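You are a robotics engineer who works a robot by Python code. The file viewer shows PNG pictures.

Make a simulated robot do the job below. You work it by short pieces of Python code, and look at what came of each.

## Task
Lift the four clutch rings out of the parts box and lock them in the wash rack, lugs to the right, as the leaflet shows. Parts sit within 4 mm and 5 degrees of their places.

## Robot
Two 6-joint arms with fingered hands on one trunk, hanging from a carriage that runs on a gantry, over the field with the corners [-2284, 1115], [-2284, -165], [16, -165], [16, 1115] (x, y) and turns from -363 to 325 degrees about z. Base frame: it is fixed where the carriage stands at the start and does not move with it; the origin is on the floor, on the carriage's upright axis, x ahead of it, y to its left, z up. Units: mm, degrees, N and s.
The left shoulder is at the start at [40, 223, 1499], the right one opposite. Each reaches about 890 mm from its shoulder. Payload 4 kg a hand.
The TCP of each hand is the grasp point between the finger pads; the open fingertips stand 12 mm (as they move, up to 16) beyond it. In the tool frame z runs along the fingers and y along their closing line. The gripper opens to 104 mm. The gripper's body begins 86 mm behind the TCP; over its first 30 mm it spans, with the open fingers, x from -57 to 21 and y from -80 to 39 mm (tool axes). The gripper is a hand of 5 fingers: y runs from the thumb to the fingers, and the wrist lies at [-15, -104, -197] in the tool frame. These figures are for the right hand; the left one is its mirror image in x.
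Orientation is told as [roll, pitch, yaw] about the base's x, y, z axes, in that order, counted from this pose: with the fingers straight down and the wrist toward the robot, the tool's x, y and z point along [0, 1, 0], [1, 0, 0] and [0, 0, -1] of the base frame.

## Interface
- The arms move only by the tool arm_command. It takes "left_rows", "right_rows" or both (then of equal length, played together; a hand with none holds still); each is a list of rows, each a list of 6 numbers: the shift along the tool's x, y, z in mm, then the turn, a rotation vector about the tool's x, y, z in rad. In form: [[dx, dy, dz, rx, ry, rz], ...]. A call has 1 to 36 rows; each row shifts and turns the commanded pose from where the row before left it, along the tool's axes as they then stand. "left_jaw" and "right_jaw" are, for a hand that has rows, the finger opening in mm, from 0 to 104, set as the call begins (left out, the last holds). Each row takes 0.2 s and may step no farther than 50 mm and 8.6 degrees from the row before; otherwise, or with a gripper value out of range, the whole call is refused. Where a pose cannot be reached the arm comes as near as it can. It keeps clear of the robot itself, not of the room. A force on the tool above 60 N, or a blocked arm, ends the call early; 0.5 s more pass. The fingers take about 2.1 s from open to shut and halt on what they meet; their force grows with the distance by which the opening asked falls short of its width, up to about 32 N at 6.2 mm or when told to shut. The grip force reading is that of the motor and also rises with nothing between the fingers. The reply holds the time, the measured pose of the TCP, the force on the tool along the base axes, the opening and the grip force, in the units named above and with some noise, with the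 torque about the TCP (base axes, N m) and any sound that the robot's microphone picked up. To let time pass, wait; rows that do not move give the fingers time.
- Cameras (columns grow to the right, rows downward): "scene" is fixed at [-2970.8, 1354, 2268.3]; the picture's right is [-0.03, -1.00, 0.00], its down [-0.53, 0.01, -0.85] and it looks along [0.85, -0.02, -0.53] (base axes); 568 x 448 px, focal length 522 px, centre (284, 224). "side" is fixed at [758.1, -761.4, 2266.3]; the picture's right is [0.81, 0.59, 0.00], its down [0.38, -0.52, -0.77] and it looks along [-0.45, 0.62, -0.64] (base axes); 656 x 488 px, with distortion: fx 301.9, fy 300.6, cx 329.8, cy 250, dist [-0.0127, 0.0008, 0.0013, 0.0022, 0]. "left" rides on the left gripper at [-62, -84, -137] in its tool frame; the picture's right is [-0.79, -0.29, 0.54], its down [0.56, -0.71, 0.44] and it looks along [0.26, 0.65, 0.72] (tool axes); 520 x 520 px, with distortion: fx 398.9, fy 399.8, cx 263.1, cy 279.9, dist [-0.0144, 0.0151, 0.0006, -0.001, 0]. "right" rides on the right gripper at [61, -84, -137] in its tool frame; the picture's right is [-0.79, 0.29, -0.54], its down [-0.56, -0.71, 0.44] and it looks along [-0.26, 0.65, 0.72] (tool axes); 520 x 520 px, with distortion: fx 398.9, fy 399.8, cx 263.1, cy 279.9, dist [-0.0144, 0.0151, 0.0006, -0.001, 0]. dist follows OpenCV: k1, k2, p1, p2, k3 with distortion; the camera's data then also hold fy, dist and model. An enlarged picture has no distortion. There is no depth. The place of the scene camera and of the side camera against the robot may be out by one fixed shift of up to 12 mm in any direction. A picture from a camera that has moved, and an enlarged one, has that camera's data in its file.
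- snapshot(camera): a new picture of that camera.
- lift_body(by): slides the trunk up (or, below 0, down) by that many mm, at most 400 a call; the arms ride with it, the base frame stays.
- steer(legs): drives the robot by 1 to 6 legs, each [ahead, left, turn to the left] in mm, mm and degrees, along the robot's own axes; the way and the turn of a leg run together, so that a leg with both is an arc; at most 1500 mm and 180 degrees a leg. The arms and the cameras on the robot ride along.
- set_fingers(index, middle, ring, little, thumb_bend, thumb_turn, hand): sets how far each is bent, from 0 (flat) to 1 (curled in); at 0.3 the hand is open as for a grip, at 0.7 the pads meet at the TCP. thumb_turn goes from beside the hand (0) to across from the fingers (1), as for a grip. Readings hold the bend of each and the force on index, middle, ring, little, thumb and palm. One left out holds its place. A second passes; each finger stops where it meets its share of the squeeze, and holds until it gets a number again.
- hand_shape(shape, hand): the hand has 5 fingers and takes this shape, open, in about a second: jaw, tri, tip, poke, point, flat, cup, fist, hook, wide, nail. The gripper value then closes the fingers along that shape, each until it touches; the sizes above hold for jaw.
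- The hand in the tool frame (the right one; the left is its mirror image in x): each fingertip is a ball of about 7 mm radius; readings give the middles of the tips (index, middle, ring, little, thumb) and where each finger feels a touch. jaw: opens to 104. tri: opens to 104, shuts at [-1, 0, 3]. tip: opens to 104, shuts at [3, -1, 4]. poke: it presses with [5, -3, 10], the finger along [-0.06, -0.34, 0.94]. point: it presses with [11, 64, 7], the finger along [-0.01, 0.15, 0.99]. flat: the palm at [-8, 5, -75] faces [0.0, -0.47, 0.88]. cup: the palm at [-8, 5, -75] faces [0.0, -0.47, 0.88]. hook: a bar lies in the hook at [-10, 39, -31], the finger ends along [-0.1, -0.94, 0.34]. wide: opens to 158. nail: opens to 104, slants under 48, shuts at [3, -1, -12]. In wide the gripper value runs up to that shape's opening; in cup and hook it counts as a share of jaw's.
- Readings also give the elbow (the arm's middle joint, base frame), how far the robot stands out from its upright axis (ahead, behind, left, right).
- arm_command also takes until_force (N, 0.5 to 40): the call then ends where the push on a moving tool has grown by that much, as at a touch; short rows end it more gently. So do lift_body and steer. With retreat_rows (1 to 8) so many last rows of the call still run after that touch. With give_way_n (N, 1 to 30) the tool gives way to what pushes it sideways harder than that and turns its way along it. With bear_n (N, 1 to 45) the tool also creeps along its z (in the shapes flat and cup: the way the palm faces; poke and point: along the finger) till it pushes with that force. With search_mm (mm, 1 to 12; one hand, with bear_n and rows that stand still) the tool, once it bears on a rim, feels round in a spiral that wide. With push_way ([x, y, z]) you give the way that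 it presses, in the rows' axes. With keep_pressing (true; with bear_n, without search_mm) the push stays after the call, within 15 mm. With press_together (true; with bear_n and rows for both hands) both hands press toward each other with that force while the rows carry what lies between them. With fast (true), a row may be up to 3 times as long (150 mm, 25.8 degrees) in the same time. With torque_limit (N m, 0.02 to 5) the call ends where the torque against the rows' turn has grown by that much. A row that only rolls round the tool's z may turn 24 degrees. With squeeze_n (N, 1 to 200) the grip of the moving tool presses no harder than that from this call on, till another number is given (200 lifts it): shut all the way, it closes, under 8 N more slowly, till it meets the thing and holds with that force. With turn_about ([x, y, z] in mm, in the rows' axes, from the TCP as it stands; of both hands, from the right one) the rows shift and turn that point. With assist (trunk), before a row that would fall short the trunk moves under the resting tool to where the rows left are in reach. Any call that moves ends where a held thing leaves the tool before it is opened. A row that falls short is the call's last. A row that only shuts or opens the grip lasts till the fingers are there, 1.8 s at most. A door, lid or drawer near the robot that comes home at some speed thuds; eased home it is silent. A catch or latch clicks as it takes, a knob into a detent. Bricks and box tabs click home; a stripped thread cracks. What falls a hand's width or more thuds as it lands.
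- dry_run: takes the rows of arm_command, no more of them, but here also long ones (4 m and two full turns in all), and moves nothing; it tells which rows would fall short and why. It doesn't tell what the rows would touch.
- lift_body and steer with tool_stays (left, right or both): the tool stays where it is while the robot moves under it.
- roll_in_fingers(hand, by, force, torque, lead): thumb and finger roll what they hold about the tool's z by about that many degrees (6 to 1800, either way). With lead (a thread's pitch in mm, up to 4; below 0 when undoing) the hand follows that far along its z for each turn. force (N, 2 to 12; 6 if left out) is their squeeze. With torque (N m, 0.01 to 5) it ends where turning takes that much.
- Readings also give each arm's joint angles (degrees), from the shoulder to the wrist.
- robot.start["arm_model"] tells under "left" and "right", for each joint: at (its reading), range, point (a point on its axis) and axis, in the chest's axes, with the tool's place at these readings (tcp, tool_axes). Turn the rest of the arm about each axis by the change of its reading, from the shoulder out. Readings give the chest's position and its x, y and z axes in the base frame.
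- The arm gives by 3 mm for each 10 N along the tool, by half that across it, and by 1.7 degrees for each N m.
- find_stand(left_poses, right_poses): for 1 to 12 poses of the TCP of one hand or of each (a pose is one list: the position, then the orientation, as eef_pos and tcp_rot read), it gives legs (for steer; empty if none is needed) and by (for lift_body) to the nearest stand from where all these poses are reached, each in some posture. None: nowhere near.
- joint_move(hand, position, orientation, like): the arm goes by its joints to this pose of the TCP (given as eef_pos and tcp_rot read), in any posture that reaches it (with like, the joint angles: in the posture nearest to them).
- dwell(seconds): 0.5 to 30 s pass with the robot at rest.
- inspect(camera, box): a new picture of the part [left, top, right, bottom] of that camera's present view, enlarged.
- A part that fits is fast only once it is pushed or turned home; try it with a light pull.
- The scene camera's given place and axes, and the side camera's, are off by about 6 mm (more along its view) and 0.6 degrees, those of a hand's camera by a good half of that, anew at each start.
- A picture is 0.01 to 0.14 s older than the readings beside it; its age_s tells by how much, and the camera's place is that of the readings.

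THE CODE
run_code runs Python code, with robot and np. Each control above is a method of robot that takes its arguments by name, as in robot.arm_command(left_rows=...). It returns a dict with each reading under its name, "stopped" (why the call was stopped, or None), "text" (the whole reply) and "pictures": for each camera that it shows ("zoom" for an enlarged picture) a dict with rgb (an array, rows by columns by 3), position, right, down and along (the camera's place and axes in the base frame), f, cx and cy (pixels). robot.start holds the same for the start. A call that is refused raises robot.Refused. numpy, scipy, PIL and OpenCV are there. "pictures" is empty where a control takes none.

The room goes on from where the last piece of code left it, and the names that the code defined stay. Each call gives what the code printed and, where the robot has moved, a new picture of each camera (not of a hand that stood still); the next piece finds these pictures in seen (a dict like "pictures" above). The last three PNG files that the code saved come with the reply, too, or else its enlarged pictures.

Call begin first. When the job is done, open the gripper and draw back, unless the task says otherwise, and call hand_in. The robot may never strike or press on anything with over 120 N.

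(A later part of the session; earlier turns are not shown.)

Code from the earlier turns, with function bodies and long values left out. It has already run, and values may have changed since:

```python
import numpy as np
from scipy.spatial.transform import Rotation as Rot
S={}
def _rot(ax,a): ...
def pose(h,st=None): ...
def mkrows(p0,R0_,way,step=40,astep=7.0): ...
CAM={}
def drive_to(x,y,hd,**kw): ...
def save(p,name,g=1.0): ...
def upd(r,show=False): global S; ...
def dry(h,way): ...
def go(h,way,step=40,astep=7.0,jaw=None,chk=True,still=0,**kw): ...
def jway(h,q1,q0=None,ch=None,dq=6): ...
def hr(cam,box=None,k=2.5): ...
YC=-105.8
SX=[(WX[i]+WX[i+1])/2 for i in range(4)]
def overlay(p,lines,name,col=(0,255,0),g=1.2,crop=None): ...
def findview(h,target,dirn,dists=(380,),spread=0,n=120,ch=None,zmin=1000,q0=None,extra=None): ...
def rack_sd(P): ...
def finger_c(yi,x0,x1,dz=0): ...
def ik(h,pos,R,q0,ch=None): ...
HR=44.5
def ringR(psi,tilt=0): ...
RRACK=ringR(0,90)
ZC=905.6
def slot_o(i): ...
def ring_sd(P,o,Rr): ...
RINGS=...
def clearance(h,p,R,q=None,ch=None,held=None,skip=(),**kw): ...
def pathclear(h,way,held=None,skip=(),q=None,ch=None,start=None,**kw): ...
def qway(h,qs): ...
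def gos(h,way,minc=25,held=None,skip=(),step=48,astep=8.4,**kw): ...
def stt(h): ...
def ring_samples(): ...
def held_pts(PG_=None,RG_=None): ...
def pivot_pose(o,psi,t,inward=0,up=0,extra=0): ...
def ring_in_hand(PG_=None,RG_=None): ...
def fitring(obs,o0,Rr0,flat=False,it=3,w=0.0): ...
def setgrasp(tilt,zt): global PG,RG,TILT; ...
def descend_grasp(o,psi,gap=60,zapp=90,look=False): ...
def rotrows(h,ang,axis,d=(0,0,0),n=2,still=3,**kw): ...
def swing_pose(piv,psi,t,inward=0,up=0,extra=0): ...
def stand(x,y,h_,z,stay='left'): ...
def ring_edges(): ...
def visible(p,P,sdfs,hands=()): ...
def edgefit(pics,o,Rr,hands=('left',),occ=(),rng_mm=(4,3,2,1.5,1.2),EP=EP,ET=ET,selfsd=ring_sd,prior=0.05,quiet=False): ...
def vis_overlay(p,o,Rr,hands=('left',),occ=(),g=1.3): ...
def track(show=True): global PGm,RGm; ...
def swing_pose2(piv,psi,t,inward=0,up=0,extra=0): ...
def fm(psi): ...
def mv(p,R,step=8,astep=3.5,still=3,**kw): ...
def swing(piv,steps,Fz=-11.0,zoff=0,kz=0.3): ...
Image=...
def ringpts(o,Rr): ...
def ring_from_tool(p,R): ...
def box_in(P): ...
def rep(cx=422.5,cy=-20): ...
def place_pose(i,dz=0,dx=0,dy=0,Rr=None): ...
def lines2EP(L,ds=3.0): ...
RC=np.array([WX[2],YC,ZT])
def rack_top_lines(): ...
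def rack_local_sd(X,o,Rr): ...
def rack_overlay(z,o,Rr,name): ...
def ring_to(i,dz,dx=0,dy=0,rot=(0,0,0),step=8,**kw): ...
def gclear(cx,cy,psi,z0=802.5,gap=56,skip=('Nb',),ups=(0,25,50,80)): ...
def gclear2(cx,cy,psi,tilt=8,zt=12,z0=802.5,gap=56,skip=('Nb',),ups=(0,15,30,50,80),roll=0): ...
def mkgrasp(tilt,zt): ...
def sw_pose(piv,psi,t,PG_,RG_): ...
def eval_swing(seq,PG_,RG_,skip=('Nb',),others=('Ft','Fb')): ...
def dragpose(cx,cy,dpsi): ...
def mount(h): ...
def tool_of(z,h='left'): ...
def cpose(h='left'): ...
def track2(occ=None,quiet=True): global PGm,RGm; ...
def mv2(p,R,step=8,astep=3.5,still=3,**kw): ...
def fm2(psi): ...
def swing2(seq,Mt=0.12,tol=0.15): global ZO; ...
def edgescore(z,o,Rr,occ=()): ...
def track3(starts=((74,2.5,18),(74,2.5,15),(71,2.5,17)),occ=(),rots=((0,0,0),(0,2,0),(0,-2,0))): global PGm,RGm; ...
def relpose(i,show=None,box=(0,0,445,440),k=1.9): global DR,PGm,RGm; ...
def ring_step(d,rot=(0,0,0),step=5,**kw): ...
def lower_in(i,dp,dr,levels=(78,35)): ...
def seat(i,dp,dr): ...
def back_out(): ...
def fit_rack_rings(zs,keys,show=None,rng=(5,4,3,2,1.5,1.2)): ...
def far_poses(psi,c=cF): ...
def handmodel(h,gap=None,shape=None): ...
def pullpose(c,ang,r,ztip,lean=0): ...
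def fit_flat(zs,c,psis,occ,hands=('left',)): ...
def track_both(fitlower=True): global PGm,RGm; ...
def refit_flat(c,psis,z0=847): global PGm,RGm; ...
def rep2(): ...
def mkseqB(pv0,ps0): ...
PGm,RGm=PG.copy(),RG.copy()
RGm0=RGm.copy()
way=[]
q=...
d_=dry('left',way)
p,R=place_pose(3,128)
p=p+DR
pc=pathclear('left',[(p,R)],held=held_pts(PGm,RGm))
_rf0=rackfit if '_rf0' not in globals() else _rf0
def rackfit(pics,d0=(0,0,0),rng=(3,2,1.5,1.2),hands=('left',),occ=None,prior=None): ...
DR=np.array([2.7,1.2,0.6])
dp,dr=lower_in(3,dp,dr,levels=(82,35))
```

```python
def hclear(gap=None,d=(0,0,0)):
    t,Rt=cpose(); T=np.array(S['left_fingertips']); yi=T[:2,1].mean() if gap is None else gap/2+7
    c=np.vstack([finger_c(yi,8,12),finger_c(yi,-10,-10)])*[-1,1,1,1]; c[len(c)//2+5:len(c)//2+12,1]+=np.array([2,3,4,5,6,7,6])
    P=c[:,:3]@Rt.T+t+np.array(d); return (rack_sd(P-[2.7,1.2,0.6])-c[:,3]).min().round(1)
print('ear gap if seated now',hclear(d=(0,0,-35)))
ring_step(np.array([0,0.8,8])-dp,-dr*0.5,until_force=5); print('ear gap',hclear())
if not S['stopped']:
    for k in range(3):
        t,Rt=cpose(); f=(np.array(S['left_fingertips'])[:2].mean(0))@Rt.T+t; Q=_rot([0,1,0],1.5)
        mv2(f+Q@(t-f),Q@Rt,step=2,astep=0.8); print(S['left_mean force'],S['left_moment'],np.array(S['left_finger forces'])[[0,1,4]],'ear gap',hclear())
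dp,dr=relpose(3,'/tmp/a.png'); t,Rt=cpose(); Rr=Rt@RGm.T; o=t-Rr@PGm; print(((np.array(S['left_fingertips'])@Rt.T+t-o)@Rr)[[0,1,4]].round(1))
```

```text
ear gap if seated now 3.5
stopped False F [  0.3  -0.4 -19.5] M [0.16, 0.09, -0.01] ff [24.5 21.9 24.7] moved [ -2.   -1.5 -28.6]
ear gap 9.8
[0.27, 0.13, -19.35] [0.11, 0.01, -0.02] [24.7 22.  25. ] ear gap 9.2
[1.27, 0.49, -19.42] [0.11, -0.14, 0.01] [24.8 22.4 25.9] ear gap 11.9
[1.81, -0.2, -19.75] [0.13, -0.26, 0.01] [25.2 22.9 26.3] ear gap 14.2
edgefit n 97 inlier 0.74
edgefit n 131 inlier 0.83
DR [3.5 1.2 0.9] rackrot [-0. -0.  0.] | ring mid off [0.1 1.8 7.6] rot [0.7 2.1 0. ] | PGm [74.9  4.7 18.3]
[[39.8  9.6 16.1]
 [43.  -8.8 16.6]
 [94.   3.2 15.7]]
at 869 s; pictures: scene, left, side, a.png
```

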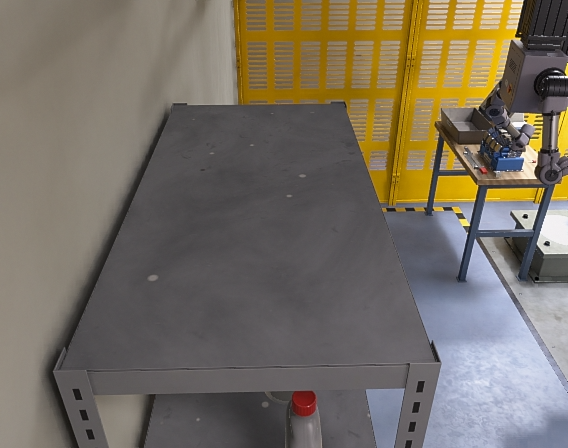

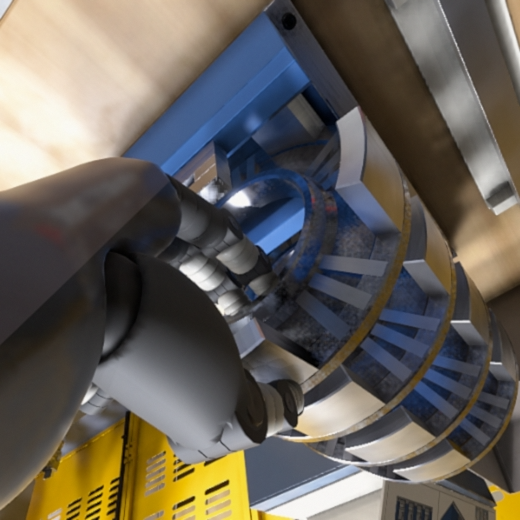

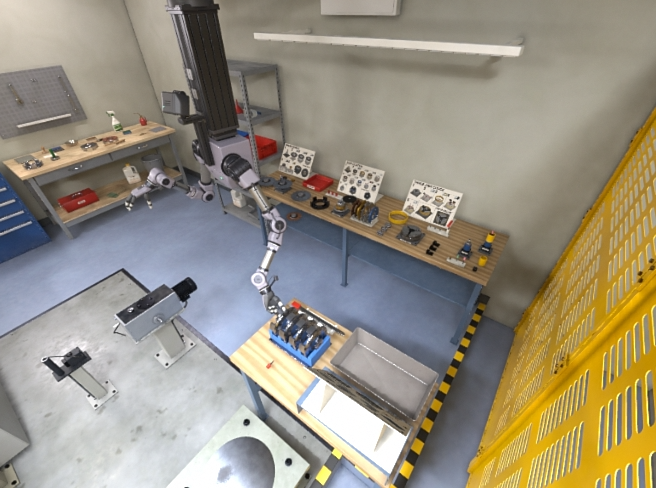

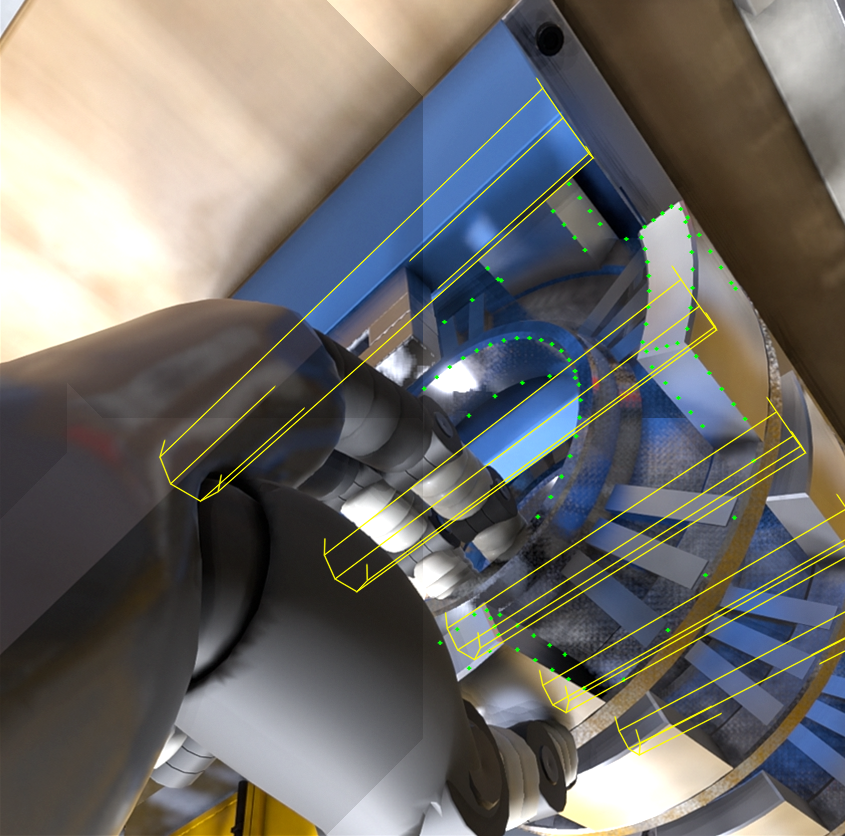

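```python
ring_step([0,-0.8,-11],step=1.5,until_force=6)
for k in range(5):
    ring_step([0,0,-2.5],step=1.25)
    if S['left_mean force'][2]>-5: break
print('ear gap',hclear(),'open',hclear(54)); dp,dr=relpose(3,None)
assert abs(dp[2])<3.5
upd(robot.arm_command(left_rows=[[0.]*6]*6,left_jaw=54)); print(S['left_mean force'],S['left_finger forces'],S['left_touch'],'ear gap',hclear())
dp,dr=relpose(3,'/tmp/a.png')
```

```text
STOPPED stopped in row 7 (left hand): the force on the tool changed by as much as was asked; the commanded pose now lies on the row's line, as far along as the tool got
  >> stopped in row 7 (left hand): the force on the tool changed by as much as was asked; the commanded pose now lies on the row's line, as far along as the tool got
stopped True F [  2.2   0.4 -15.2] M [0.09, -0.27, 0.04] ff [23.8 21.2 27.7] moved [ 0.6 -1.5 -5.4]
stopped False F [ 0.8  1.7 -8.1] M [0.14, -0.23, 0.05] ff [20.9 19.1 30.7] moved [-0.4 -0.6 -1. ]
stopped False F [ 0.5  1.9 -4.2] M [0.08, -0.26, 0.02] ff [19.5 17.8 32.5] moved [ 0.9 -0.1 -1.9]
ear gap 7.2 open 5.5
edgefit n 98 inlier 0.83
edgefit n 128 inlier 0.84
DR [ 4.   0.3 -0.8] rackrot [-0. -0.  0.] | ring mid off [0.1 0.8 3. ] rot [ 0.8  2.2 -0.3] | PGm [72.9  4.6 17.9]
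[0.2, 0.15, -0.42] [2.6, 8.3, 1.3, 0.1, 0.0, 0.1] [[-10.4, 30.0, 3.5], [8.4, 64.7, -34.7], [25.2, -1.5, -29.0], None, None] ear gap 7.7
edgefit n 93 inlier 0.72
edgefit n 128 inlier 0.83
DR [3.5 0.5 0.3] rackrot [-0. -0.  0.] | ring mid off [-4.5  1.5  9.2] rot [1.1 1.  0.7] | PGm [68.7  3.8 11.3]
at 876 s; pictures: scene, left, side, a.png
```

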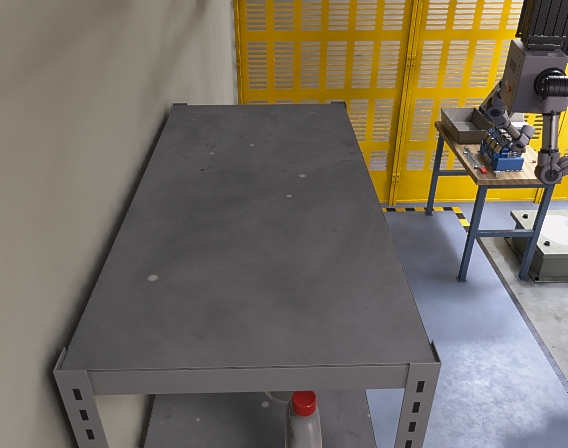

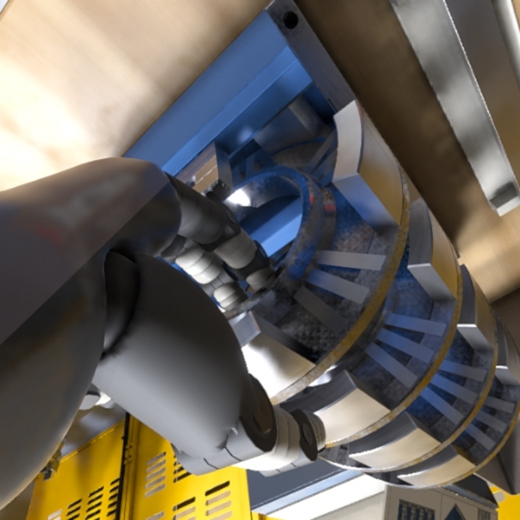

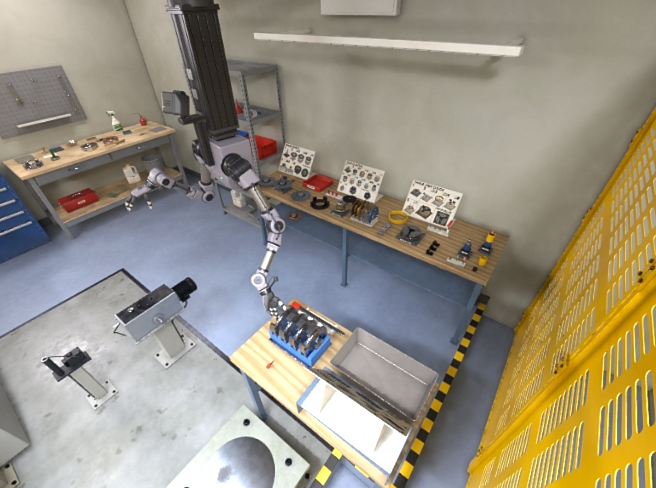

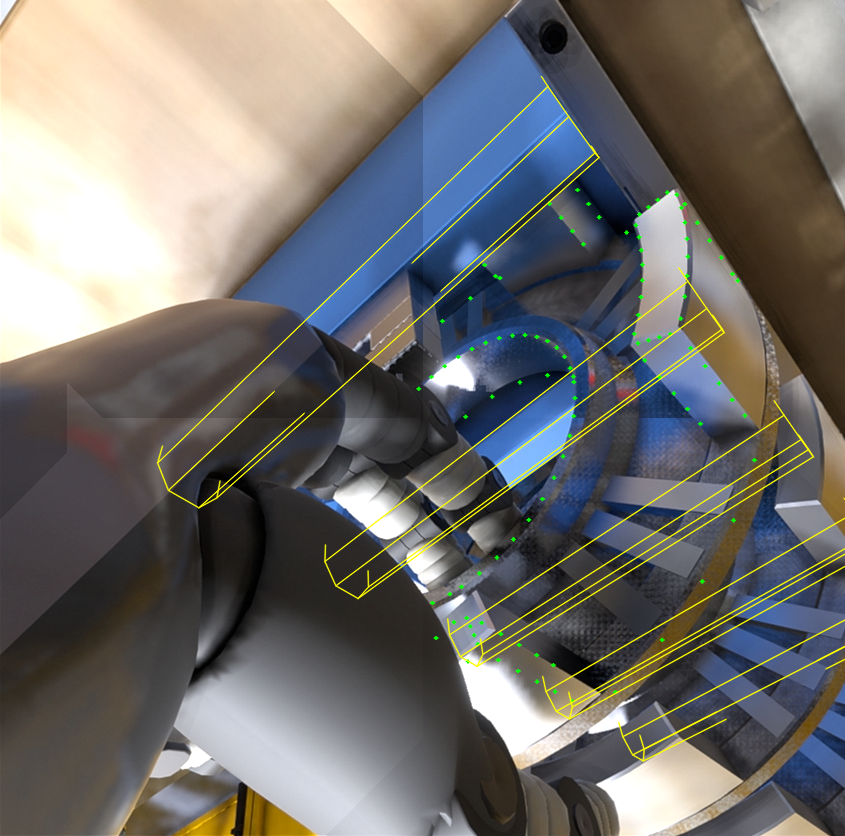

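```python
def rep3(): print('F',S['left_mean force'],'ff',S['left_finger forces'],S['left_touch'])
t,Rt=cpose(); f=(np.array(S['left_fingertips'])[:2].mean(0))@Rt.T+t; Q=_rot([0,1,0],5)
mv2(f+Q@(t-f)+[-4,0,-1.5],Q@Rt,step=2,astep=1.2); rep3()
t,Rt=cpose(); mv2(t+[-12,0,0.5],Rt,step=2,until_force=8); rep3()
t,Rt=cpose(); mv2(t+[-14,0,12],Rt,step=3,until_force=6); rep3()
t,Rt=cpose(); mv2(t+[-35,0,18],Rt,step=6,until_force=6); rep3()
RINGS['R3']=(slot_o(3)+[2,1,1],RRACK.copy())
```

```text
F [1.15, 0.61, 5.85] ff [0.1, 6.2, 1.4, 0.1, 0.1, 0.0] [None, [9.1, 65.4, -35.0], [26.1, -3.4, -31.0], None, None]
F [0.74, -0.03, 1.52] ff [0.0, 3.0, 0.0, 0.0, 0.1, 0.1] [None, [8.1, 59.8, -20.5], None, None, None]
Traceback (most recent call last):
  File "code198", line 5, in <module>
    t,Rt=cpose(); mv2(t+[-14,0,12],Rt,step=3,until_force=6); rep3()
                                                             ~~~~^^
  File "code198", line 1, in rep3
    def rep3(): print('F',S['left_mean force'],'ff',S['left_finger forces'],S['left_touch'])
                                                                            ~^^^^^^^^^^^^^^
KeyError: 'left_touch'
at 883 s; pictures: scene, left, side
```

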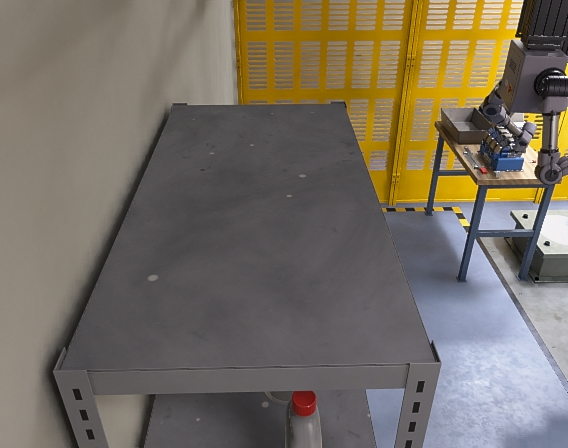

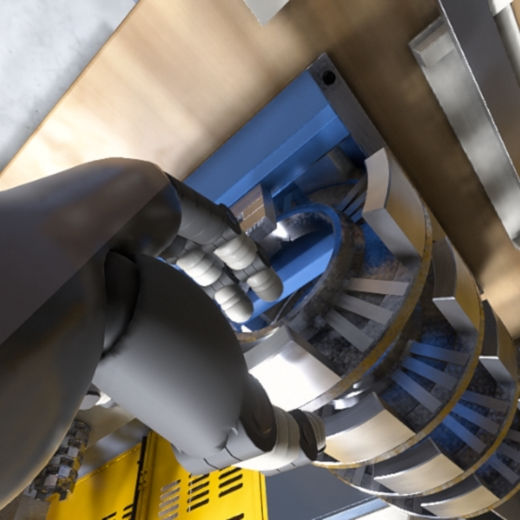

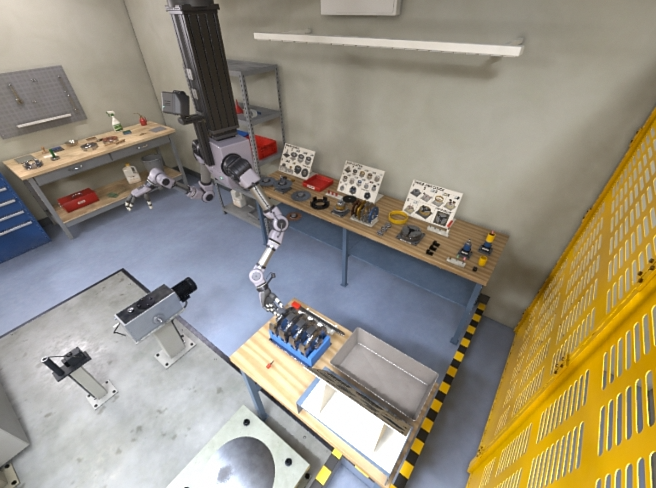

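```python
print(S['left_finger forces'])
t,Rt=cpose(); mv2(t+[-40,0,18],Rt,step=6,until_force=6)
RINGS['R3']=(slot_o(3)+[2,1,1],RRACK.copy())
p,R=pose('left'); gos('left',(p+[-10,0,120],R),minc=8,step=25,still=1)
print(pose('left')[0],S['left_joint angles'])
```

```text
[0.1, 0.1, 0.0, 0.0, 0.1, 0.0]
clear ((34.5, 'R3', [-8.0, 34.0, 4.0], [-112.0, -100.0, 1024.0]), 28.5, 0.0)
[-121.   -99.1 1125.9] [-37.0, 43.4, 0.0, 110.1, -3.0, -82.6, -55.7]
at 887 s; pictures: scene, left, side
```

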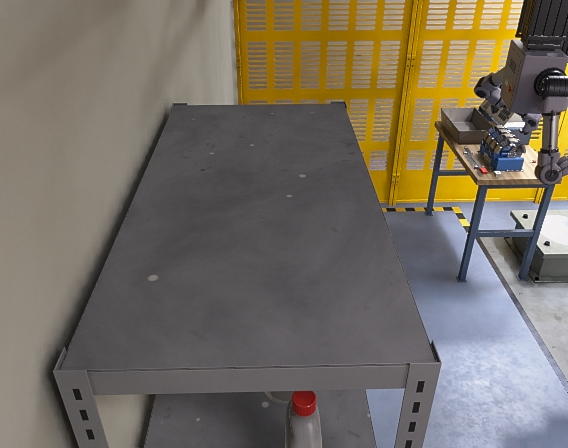

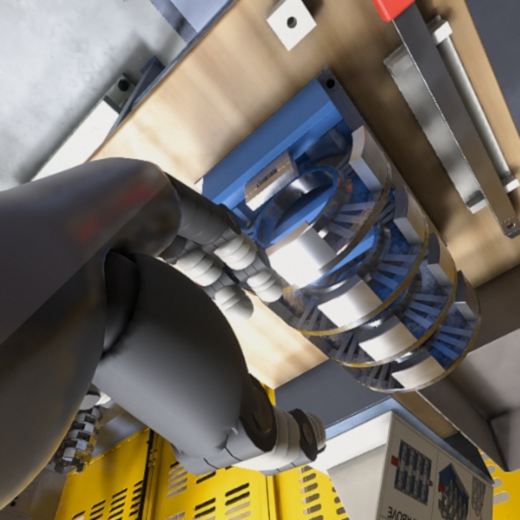

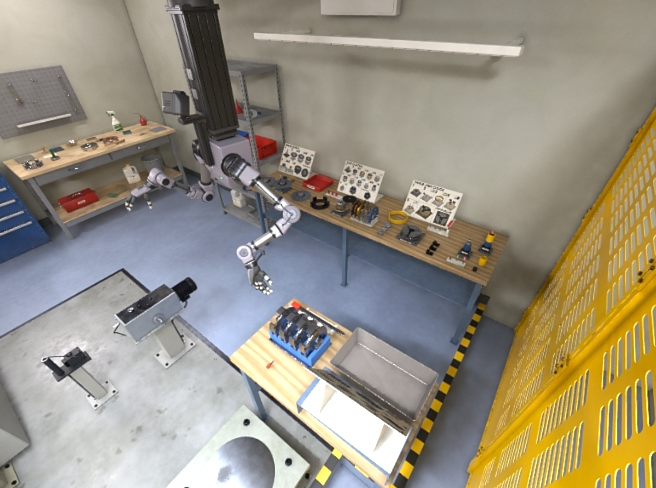

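```python
drive_to(-690,204,-90); drive_to(-200,330,-90); print(pose('left')[0])
def look(h,target,dirn,dist,zmin=1040,spread=0,minc=30,extra=None,n=150):
    out=findview(h,target,dirn,dists=(dist,),zmin=zmin,spread=spread,extra=extra,n=n)
    for _,p,R,q in out[:8]:
        way=jway(h,q); way[-1]=(p,R); pc=pathclear(h,way)
        if pc[0][0]>minc and pc[1]>5 and dry(h,way) is None:
            go(h,way,step=48,astep=8.4,chk=False); upd(robot.dwell(seconds=0.5)); print('view',p.round(),q.round(),pc); return True
    print('no view',len(out)); return False
assert look('left',(52,-105,930),(0,0,1),400)
zt1=hr('left',[190,0,520,460],2.6); save(zt1,'/tmp/a.png')
```

```text
base [-691.9, 204.8, -90.2] [-690.8, 205.4, 1590.4]
base [-204.0, 328.9, -90.2] [-202.2, 330.0, 1590.9]
[ 412.4  134.4 1125.5]
view [ 115. -187. 1192.] [  25.   -5.    0.   89.  -16. -104.  -73.] ((92.7, 'R0', [-9.0, 41.0, -10.0], [239.0, -71.0, 1117.0]), 6.9, 0.0)
at 896 s; pictures: scene, right, left, side, a.png
```

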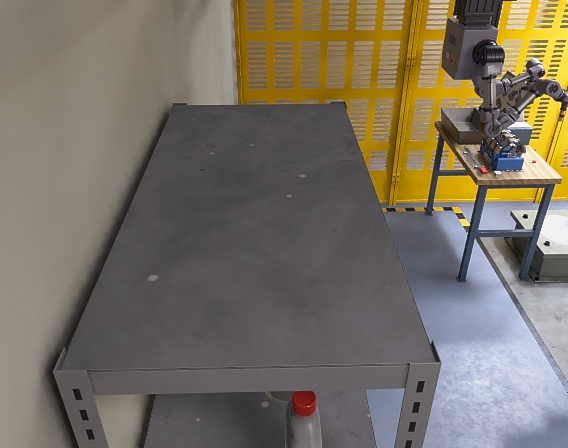

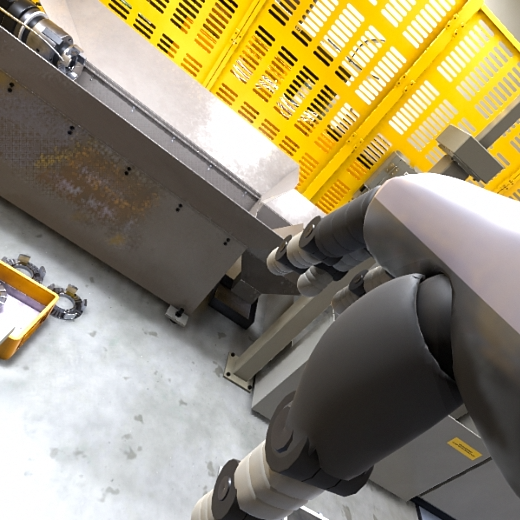

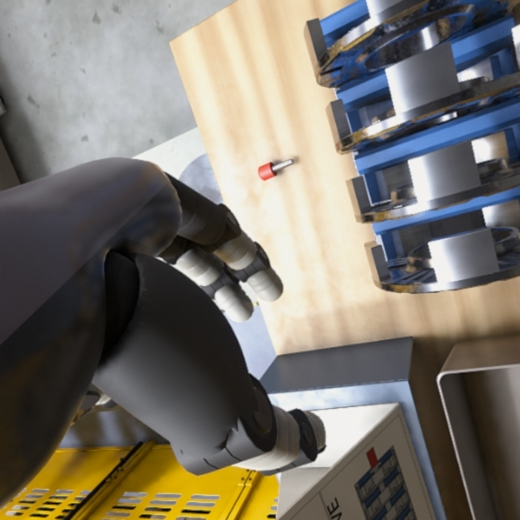

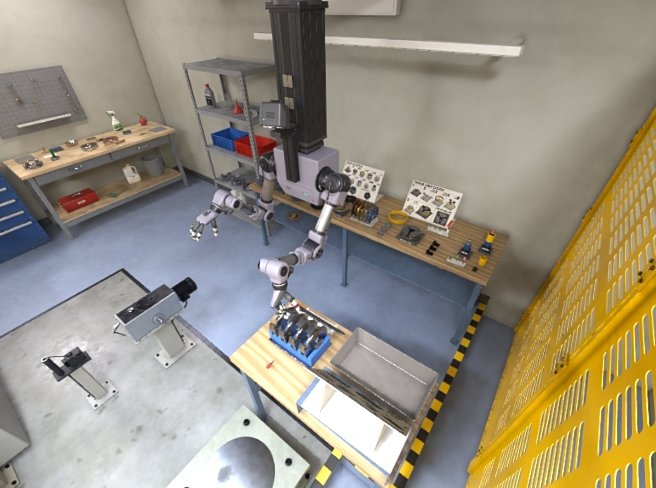

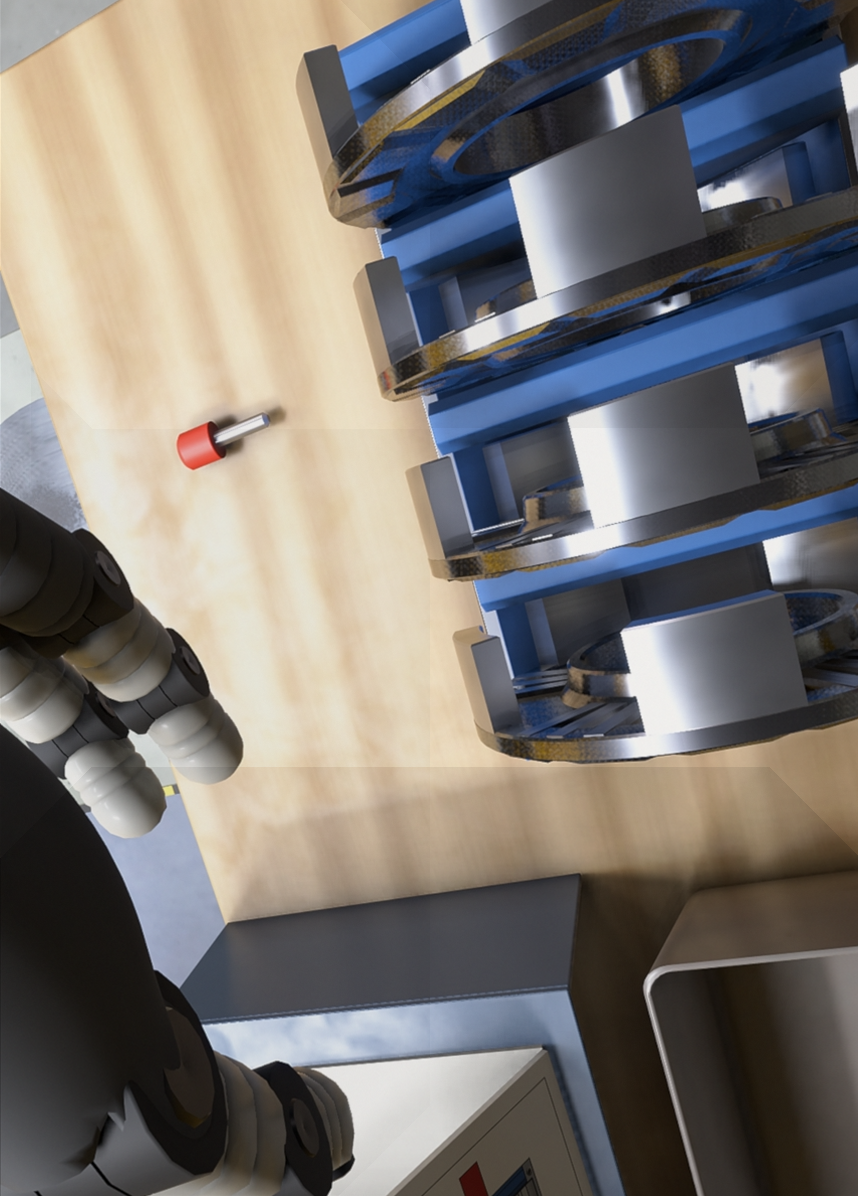

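```python
def visible(p,P,sdfs,hands=()):
    d=p['position']-P; L=np.linalg.norm(d,axis=1); d=d/L[:,None]; ok=np.ones(len(P),bool)
    for s_ in np.r_[np.arange(2.5,40,1.5),np.arange(40,200,3)]:
        X=P+d*np.minimum(s_,L-10)[:,None]
        for f in sdfs: ok&=f(X)>-0.3
    for h in hands:
        t,R=tool_of(p,h) if p.get('cam')==h else pose(h); c=handmodel(h,gap=max(S[h+'_finger_gap'],0)+6); c=c[np.linalg.norm(c[:,:3]-CAM[h]['p'],axis=1)>c[:,3]+12] if p.get('cam')==h else c
        C=c[:,:3]@R.T+t; w=C[None]-P[:,None]; a=np.clip((w*d[:,None]).sum(2),0,L[:,None])
        ok&=(np.linalg.norm(w-a[...,None]*d[:,None],axis=2)>c[None,:,3]+2.5).all(1)
    return ok
p,R=pose('left'); gos('left',(p+[-45,95,0],R),still=3); zt2=hr('left',[150,0,520,440],2.6); save(zt2,'/tmp/a.png')
p,R=pose('left'); gos('left',(p+[20,170,-40],R),still=3); zt3=hr('left',[100,0,520,460],2.6); save(zt3,'/tmp/b.png')
```

```text
clear ((164.3, 'R1', [-8.0, 34.0, 4.0], [79.0, -106.0, 1193.0]), -4.5, 0.0)
Traceback (most recent call last):
  File "code201", line 11, in <module>
    p,R=pose('left'); gos('left',(p+[-45,95,0],R),still=3); zt2=hr('left',[150,0,520,440],2.6); save(zt2,'/tmp/a.png')
                      ~~~^^^^^^^^^^^^^^^^^^^^^^^^^^^^^^^^^
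  File "code83", line 55, in gos
    return go(h,way,step=step,astep=astep,**kw)
  File "code26", line 11, in go
    if t: raise Exception(t)
          ^^^^^^^^^^^^^^^^^^
Exception: left hand would fall short: row 2 (row 2: the arm would meet the robot's body; short by 38.0 mm and 0.0 degrees; no clear posture reaches the last pose from here; it does with the tool turned by [5.0, -14.0, 4.0] degrees about the base axes; with assist the robot looks for a place from which the rows are in reach)
at 896 s; pictures: scene, side
```

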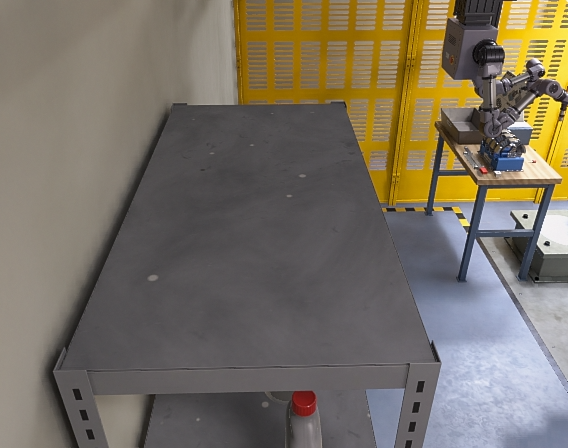

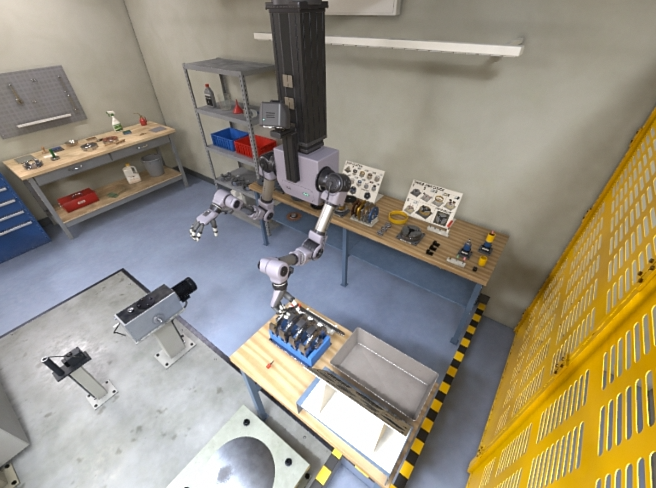

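```python
drive_to(-250,425,-90); upd(robot.dwell(seconds=0.5)); zt2=hr('left',[150,0,520,440],2.6); save(zt2,'/tmp/a.png')
print(S['stands out'])
drive_to(-230,575,-90); upd(robot.dwell(seconds=0.5)); zt3=hr('left',[100,0,520,460],2.6); save(zt3,'/tmp/b.png')
```

```text
base [-250.7, 430.4, -90.1] [-251.6, 424.2, 1589.7]
[588.0, 94.0, 357.0, 364.0]
base [-229.5, 574.0, -90.0] [-228.9, 572.3, 1590.2]
at 900 s; pictures: scene, right, left, side, a.png, b.png
```

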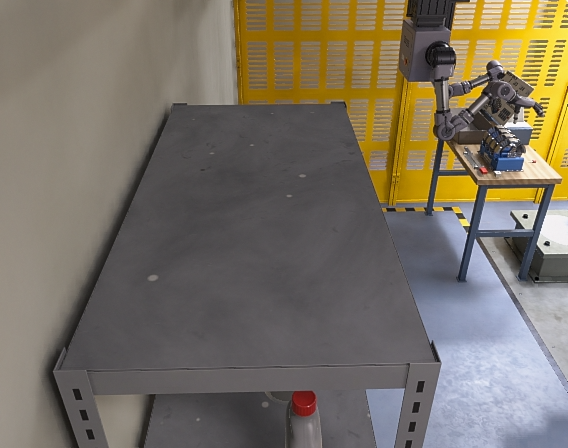

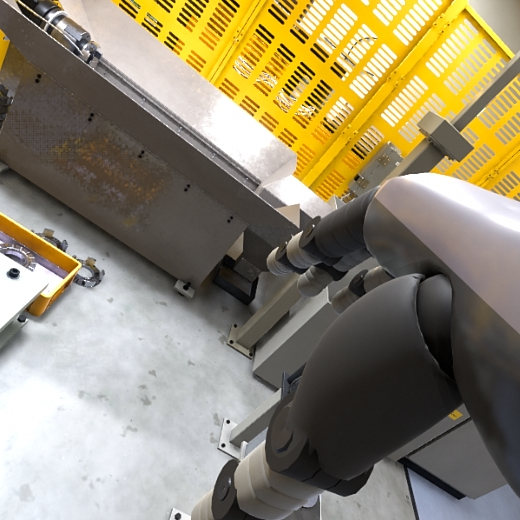

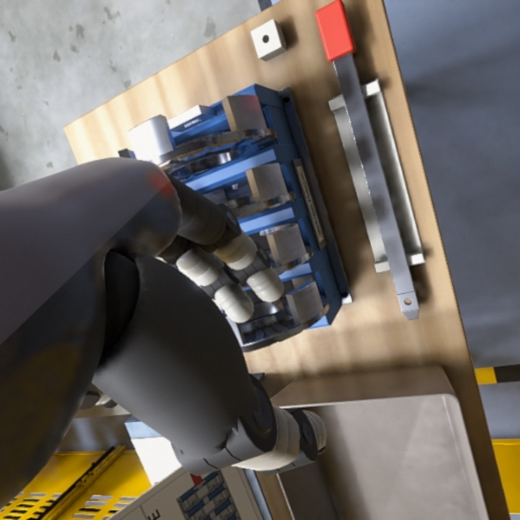

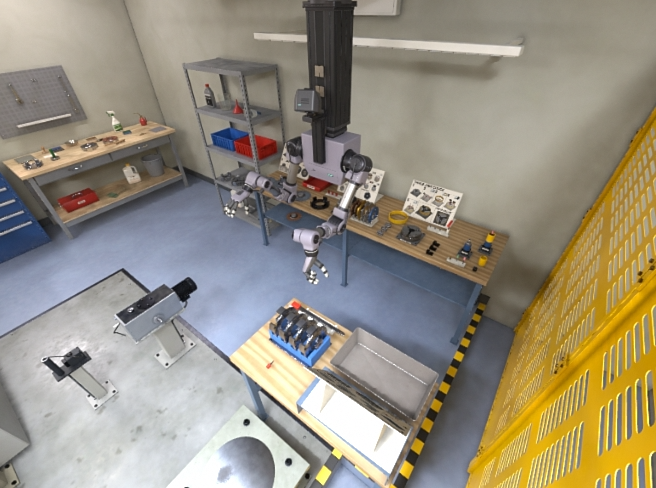

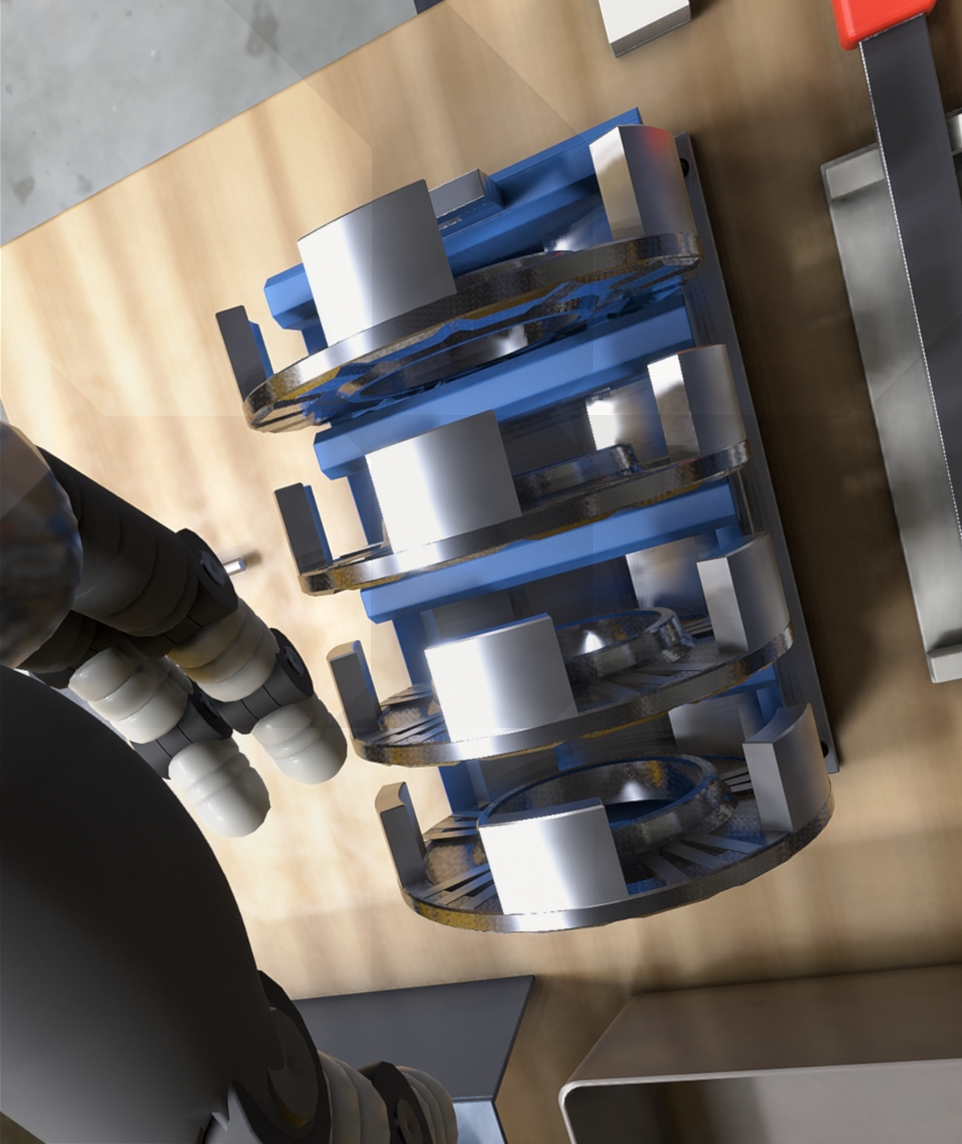

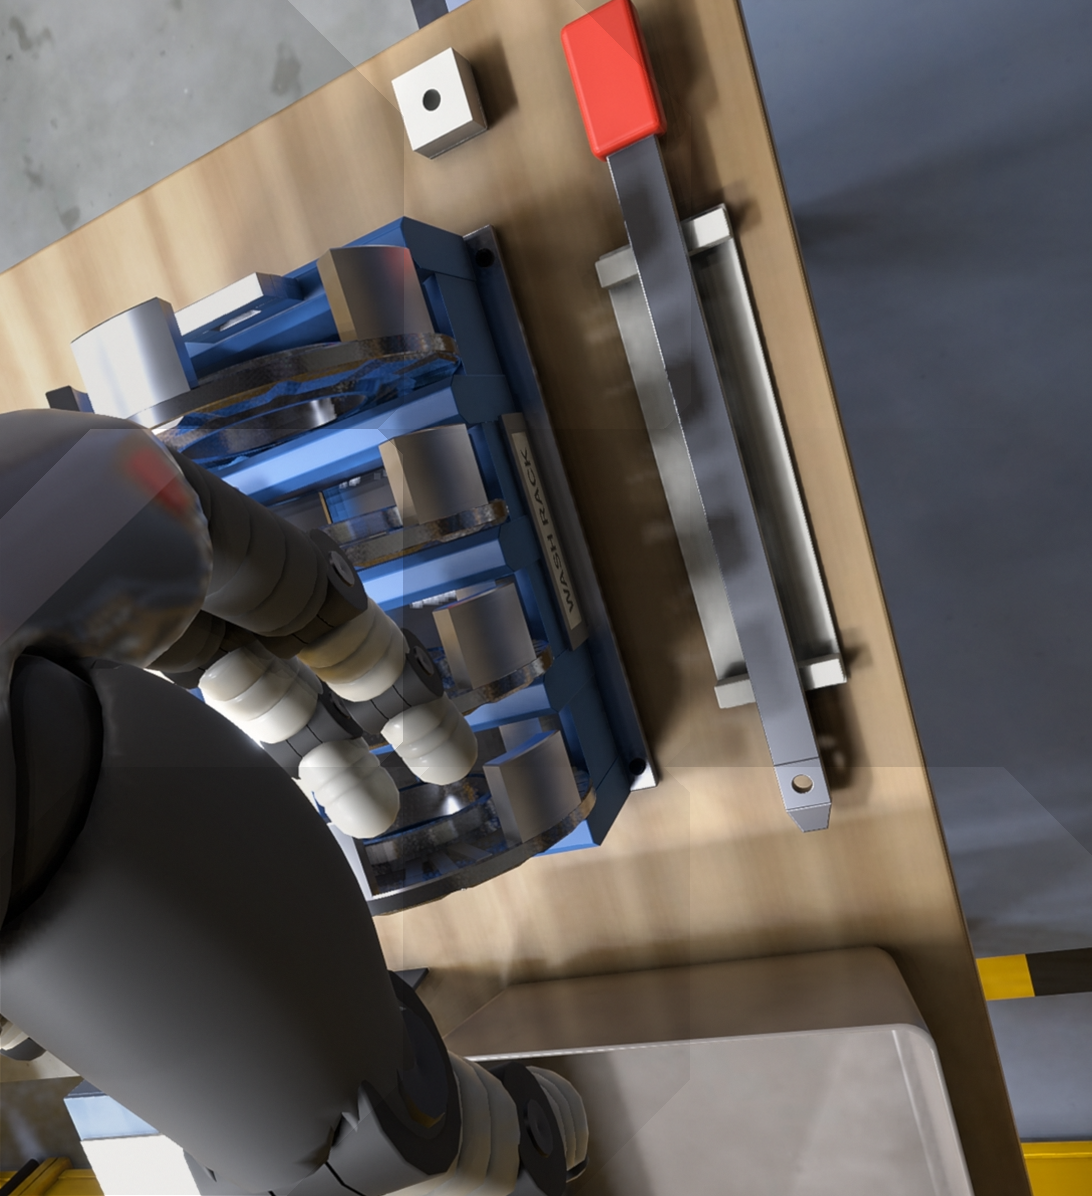

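```python
for i in range(4): RINGS[f'R{i}']=(slot_o(i)+[2.7,2,1.6],RRACK.copy())
def register(z):
    ok_,Rk=_rf0([z],np.array([2.7,1.2,0.6]),rng=(4,3,2,1.5,1.2),hands=(z['cam'],),prior=np.array([.1,.1,.4,3,3,3])); print('rack',(ok_-RC).round(1),np.degrees(Rot.from_matrix(Rk).as_rotvec()).round(2))
    q=dict(z); q['position']=Rk.T@(z['position']-ok_)+RC
    for k in ('right','down','along'): q[k]=Rk.T@z[k]
    return q
def measure_rings(zs,tag='m'):
    zr=[register(z) for z in zs]; out={}
    for i in range(4):
        oc=[rack_sd]+[lambda X,j=j:ring_sd(X,slot_o(j)+[0,.8,1],RRACK) for j in range(4) if j!=i]
        o,Rr=edgefit(zr,slot_o(i)+[0,.8,1],RRACK,hands=(zs[0]['cam'],),occ=oc,rng_mm=(4,3,2,1.5,1.2)); mid=o+Rr[:,2]*HR/2; out[i]=(o,Rr,oc)
        print(i,'mid off',(mid-[SX[i],YC,ZC]).round(1),'rot',np.degrees(Rot.from_matrix(Rr@RRACK.T).as_rotvec()).round(1))
    for n,z in enumerate(zr):
        im=z['rgb']
        for i in range(4):
            z2=dict(z); z2['rgb']=im; im=vis_overlay(z2,out[i][0],out[i][1],hands=(z['cam'],),occ=out[i][2],g=1.0)
        z2=dict(z); z2['rgb']=im; overlay(z2,rack_top_lines(),f'/tmp/{tag}{n}.png' if n==1 else None,col=(255,255,0),g=1.0)
    return out
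mr=measure_rings([zt1,zt2,zt3])
```

```text
edgefit n 506 inlier 0.88
rack [1.8 2.1 0.6] [ 0.42 -0.17  0.09]
edgefit n 466 inlier 0.91
rack [2.  1.3 0.2] [0.25 0.   0.04]
edgefit n 401 inlier 0.94
rack [2.2 1.9 0.5] [-0.03  0.04 -0.01]
edgefit n 360 inlier 0.68
0 mid off [-2.3  0.2  0.6] rot [ 0.1 -1.3 -0.3]
edgefit n 348 inlier 0.74
1 mid off [-0.2  0.2  0.6] rot [-0.1 -1.3 -0.5]
edgefit n 257 inlier 0.68
2 mid off [-0.8  0.5 -0.1] rot [-0.1 -1.  -0.5]
edgefit n 244 inlier 0.73
3 mid off [-1.7  0.3  1. ] rot [ 0.1 -1.5  0.3]
at 900 s; pictures: m1.png
```

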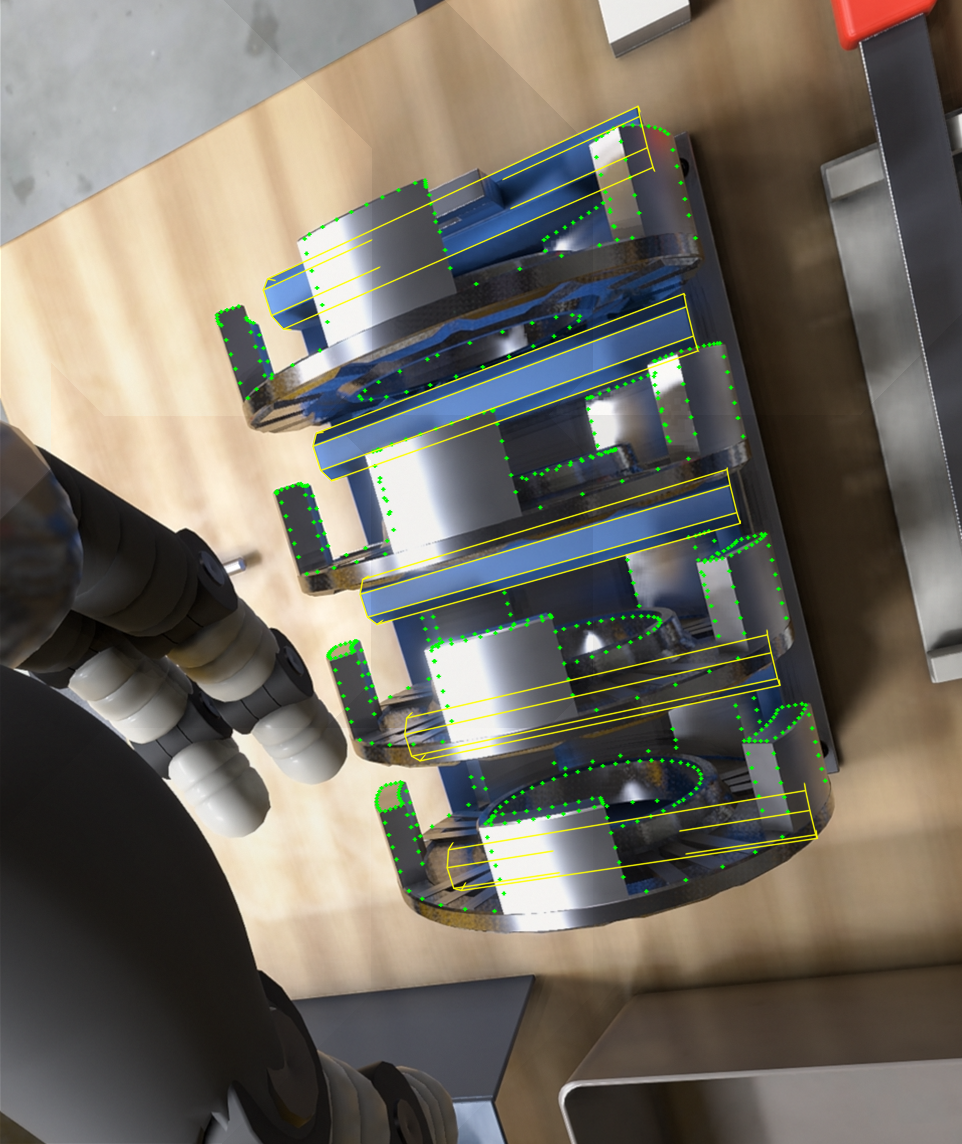

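```python
assert look('left',(60,50,830),(0,0.72,0.69),430,zmin=930,minc=50,spread=0.08)
zb1=hr('left',[190,0,520,520],2.4); save(zb1,'/tmp/a.png'); print(zb1['position'])
```

```text
view [ 148.  237. 1047.] [-26.   8.   0. 111. -13. -48. -22.] ((165.8, 'R1', [10.0, 43.0, -10.0], [130.0, 121.0, 1100.0]), 7.8, 0.0)
[  57.52  347.01 1144.72]
at 902 s; pictures: scene, left, side, a.png
```

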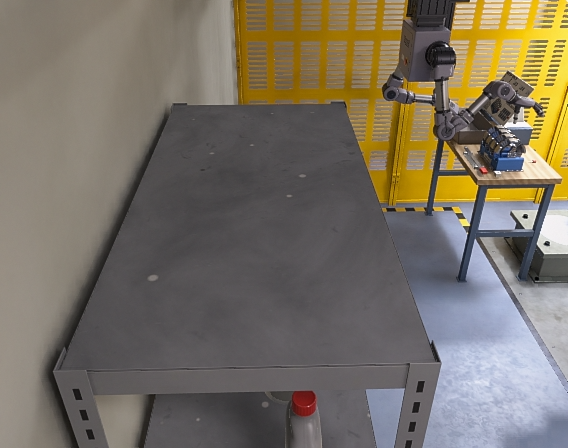

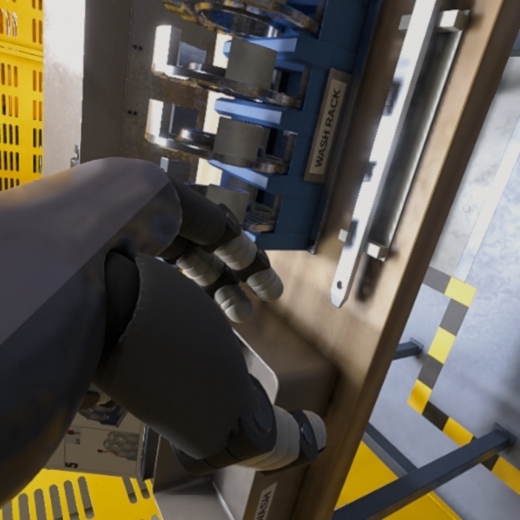

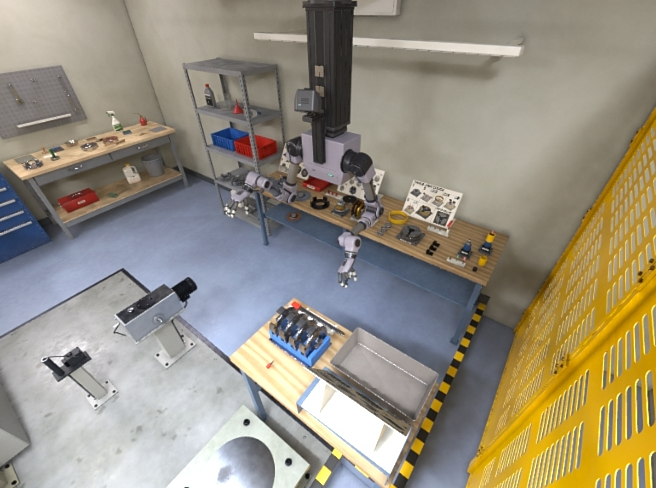

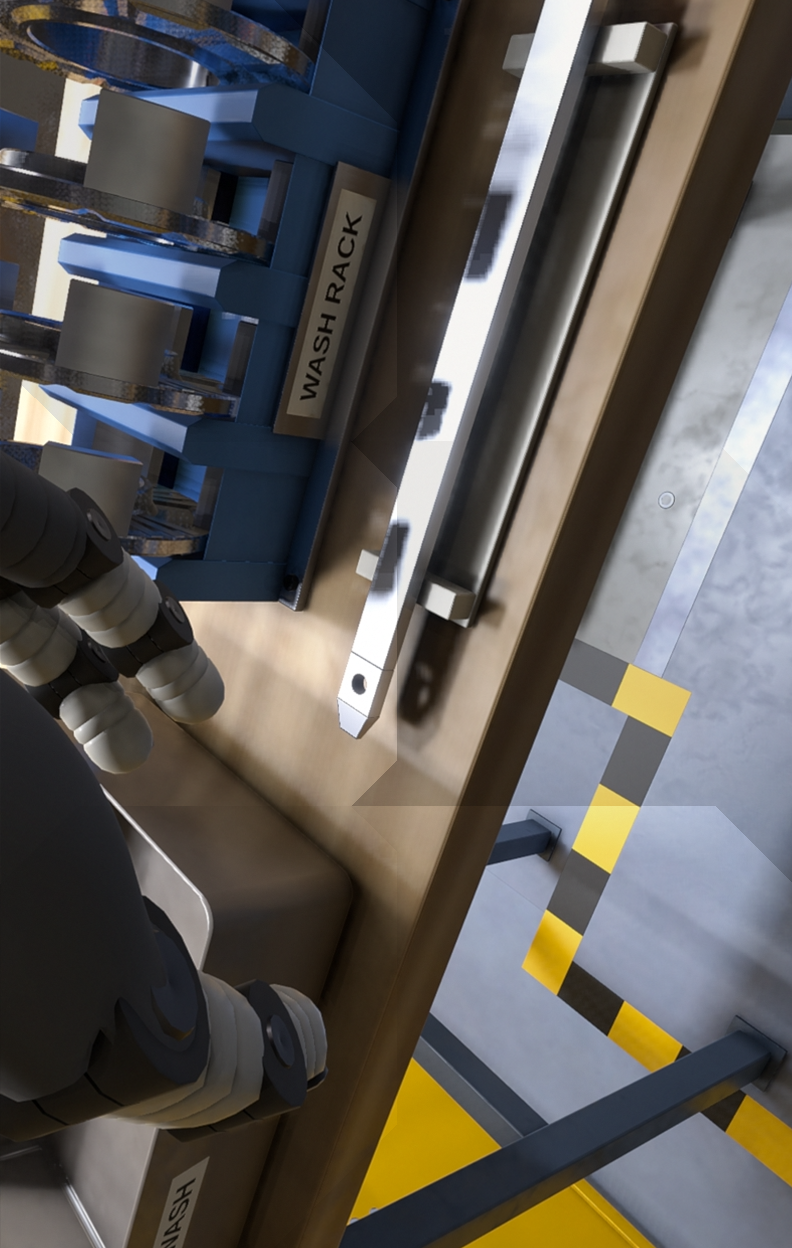

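```python
zb1t=hr('left',[300,240,400,330],6); save(zb1t,'/tmp/a.png',0.9)
drive_to(-440,575,-90); upd(robot.dwell(seconds=0.5)); zb2=hr('left',[200,40,520,400],2.8); save(zb2,'/tmp/b.png')
```

```text
base [-436.4, 577.9, -90.0] [-438.4, 575.7, 1591.1]
at 905 s; pictures: scene, right, left, side, a.png, b.png
```

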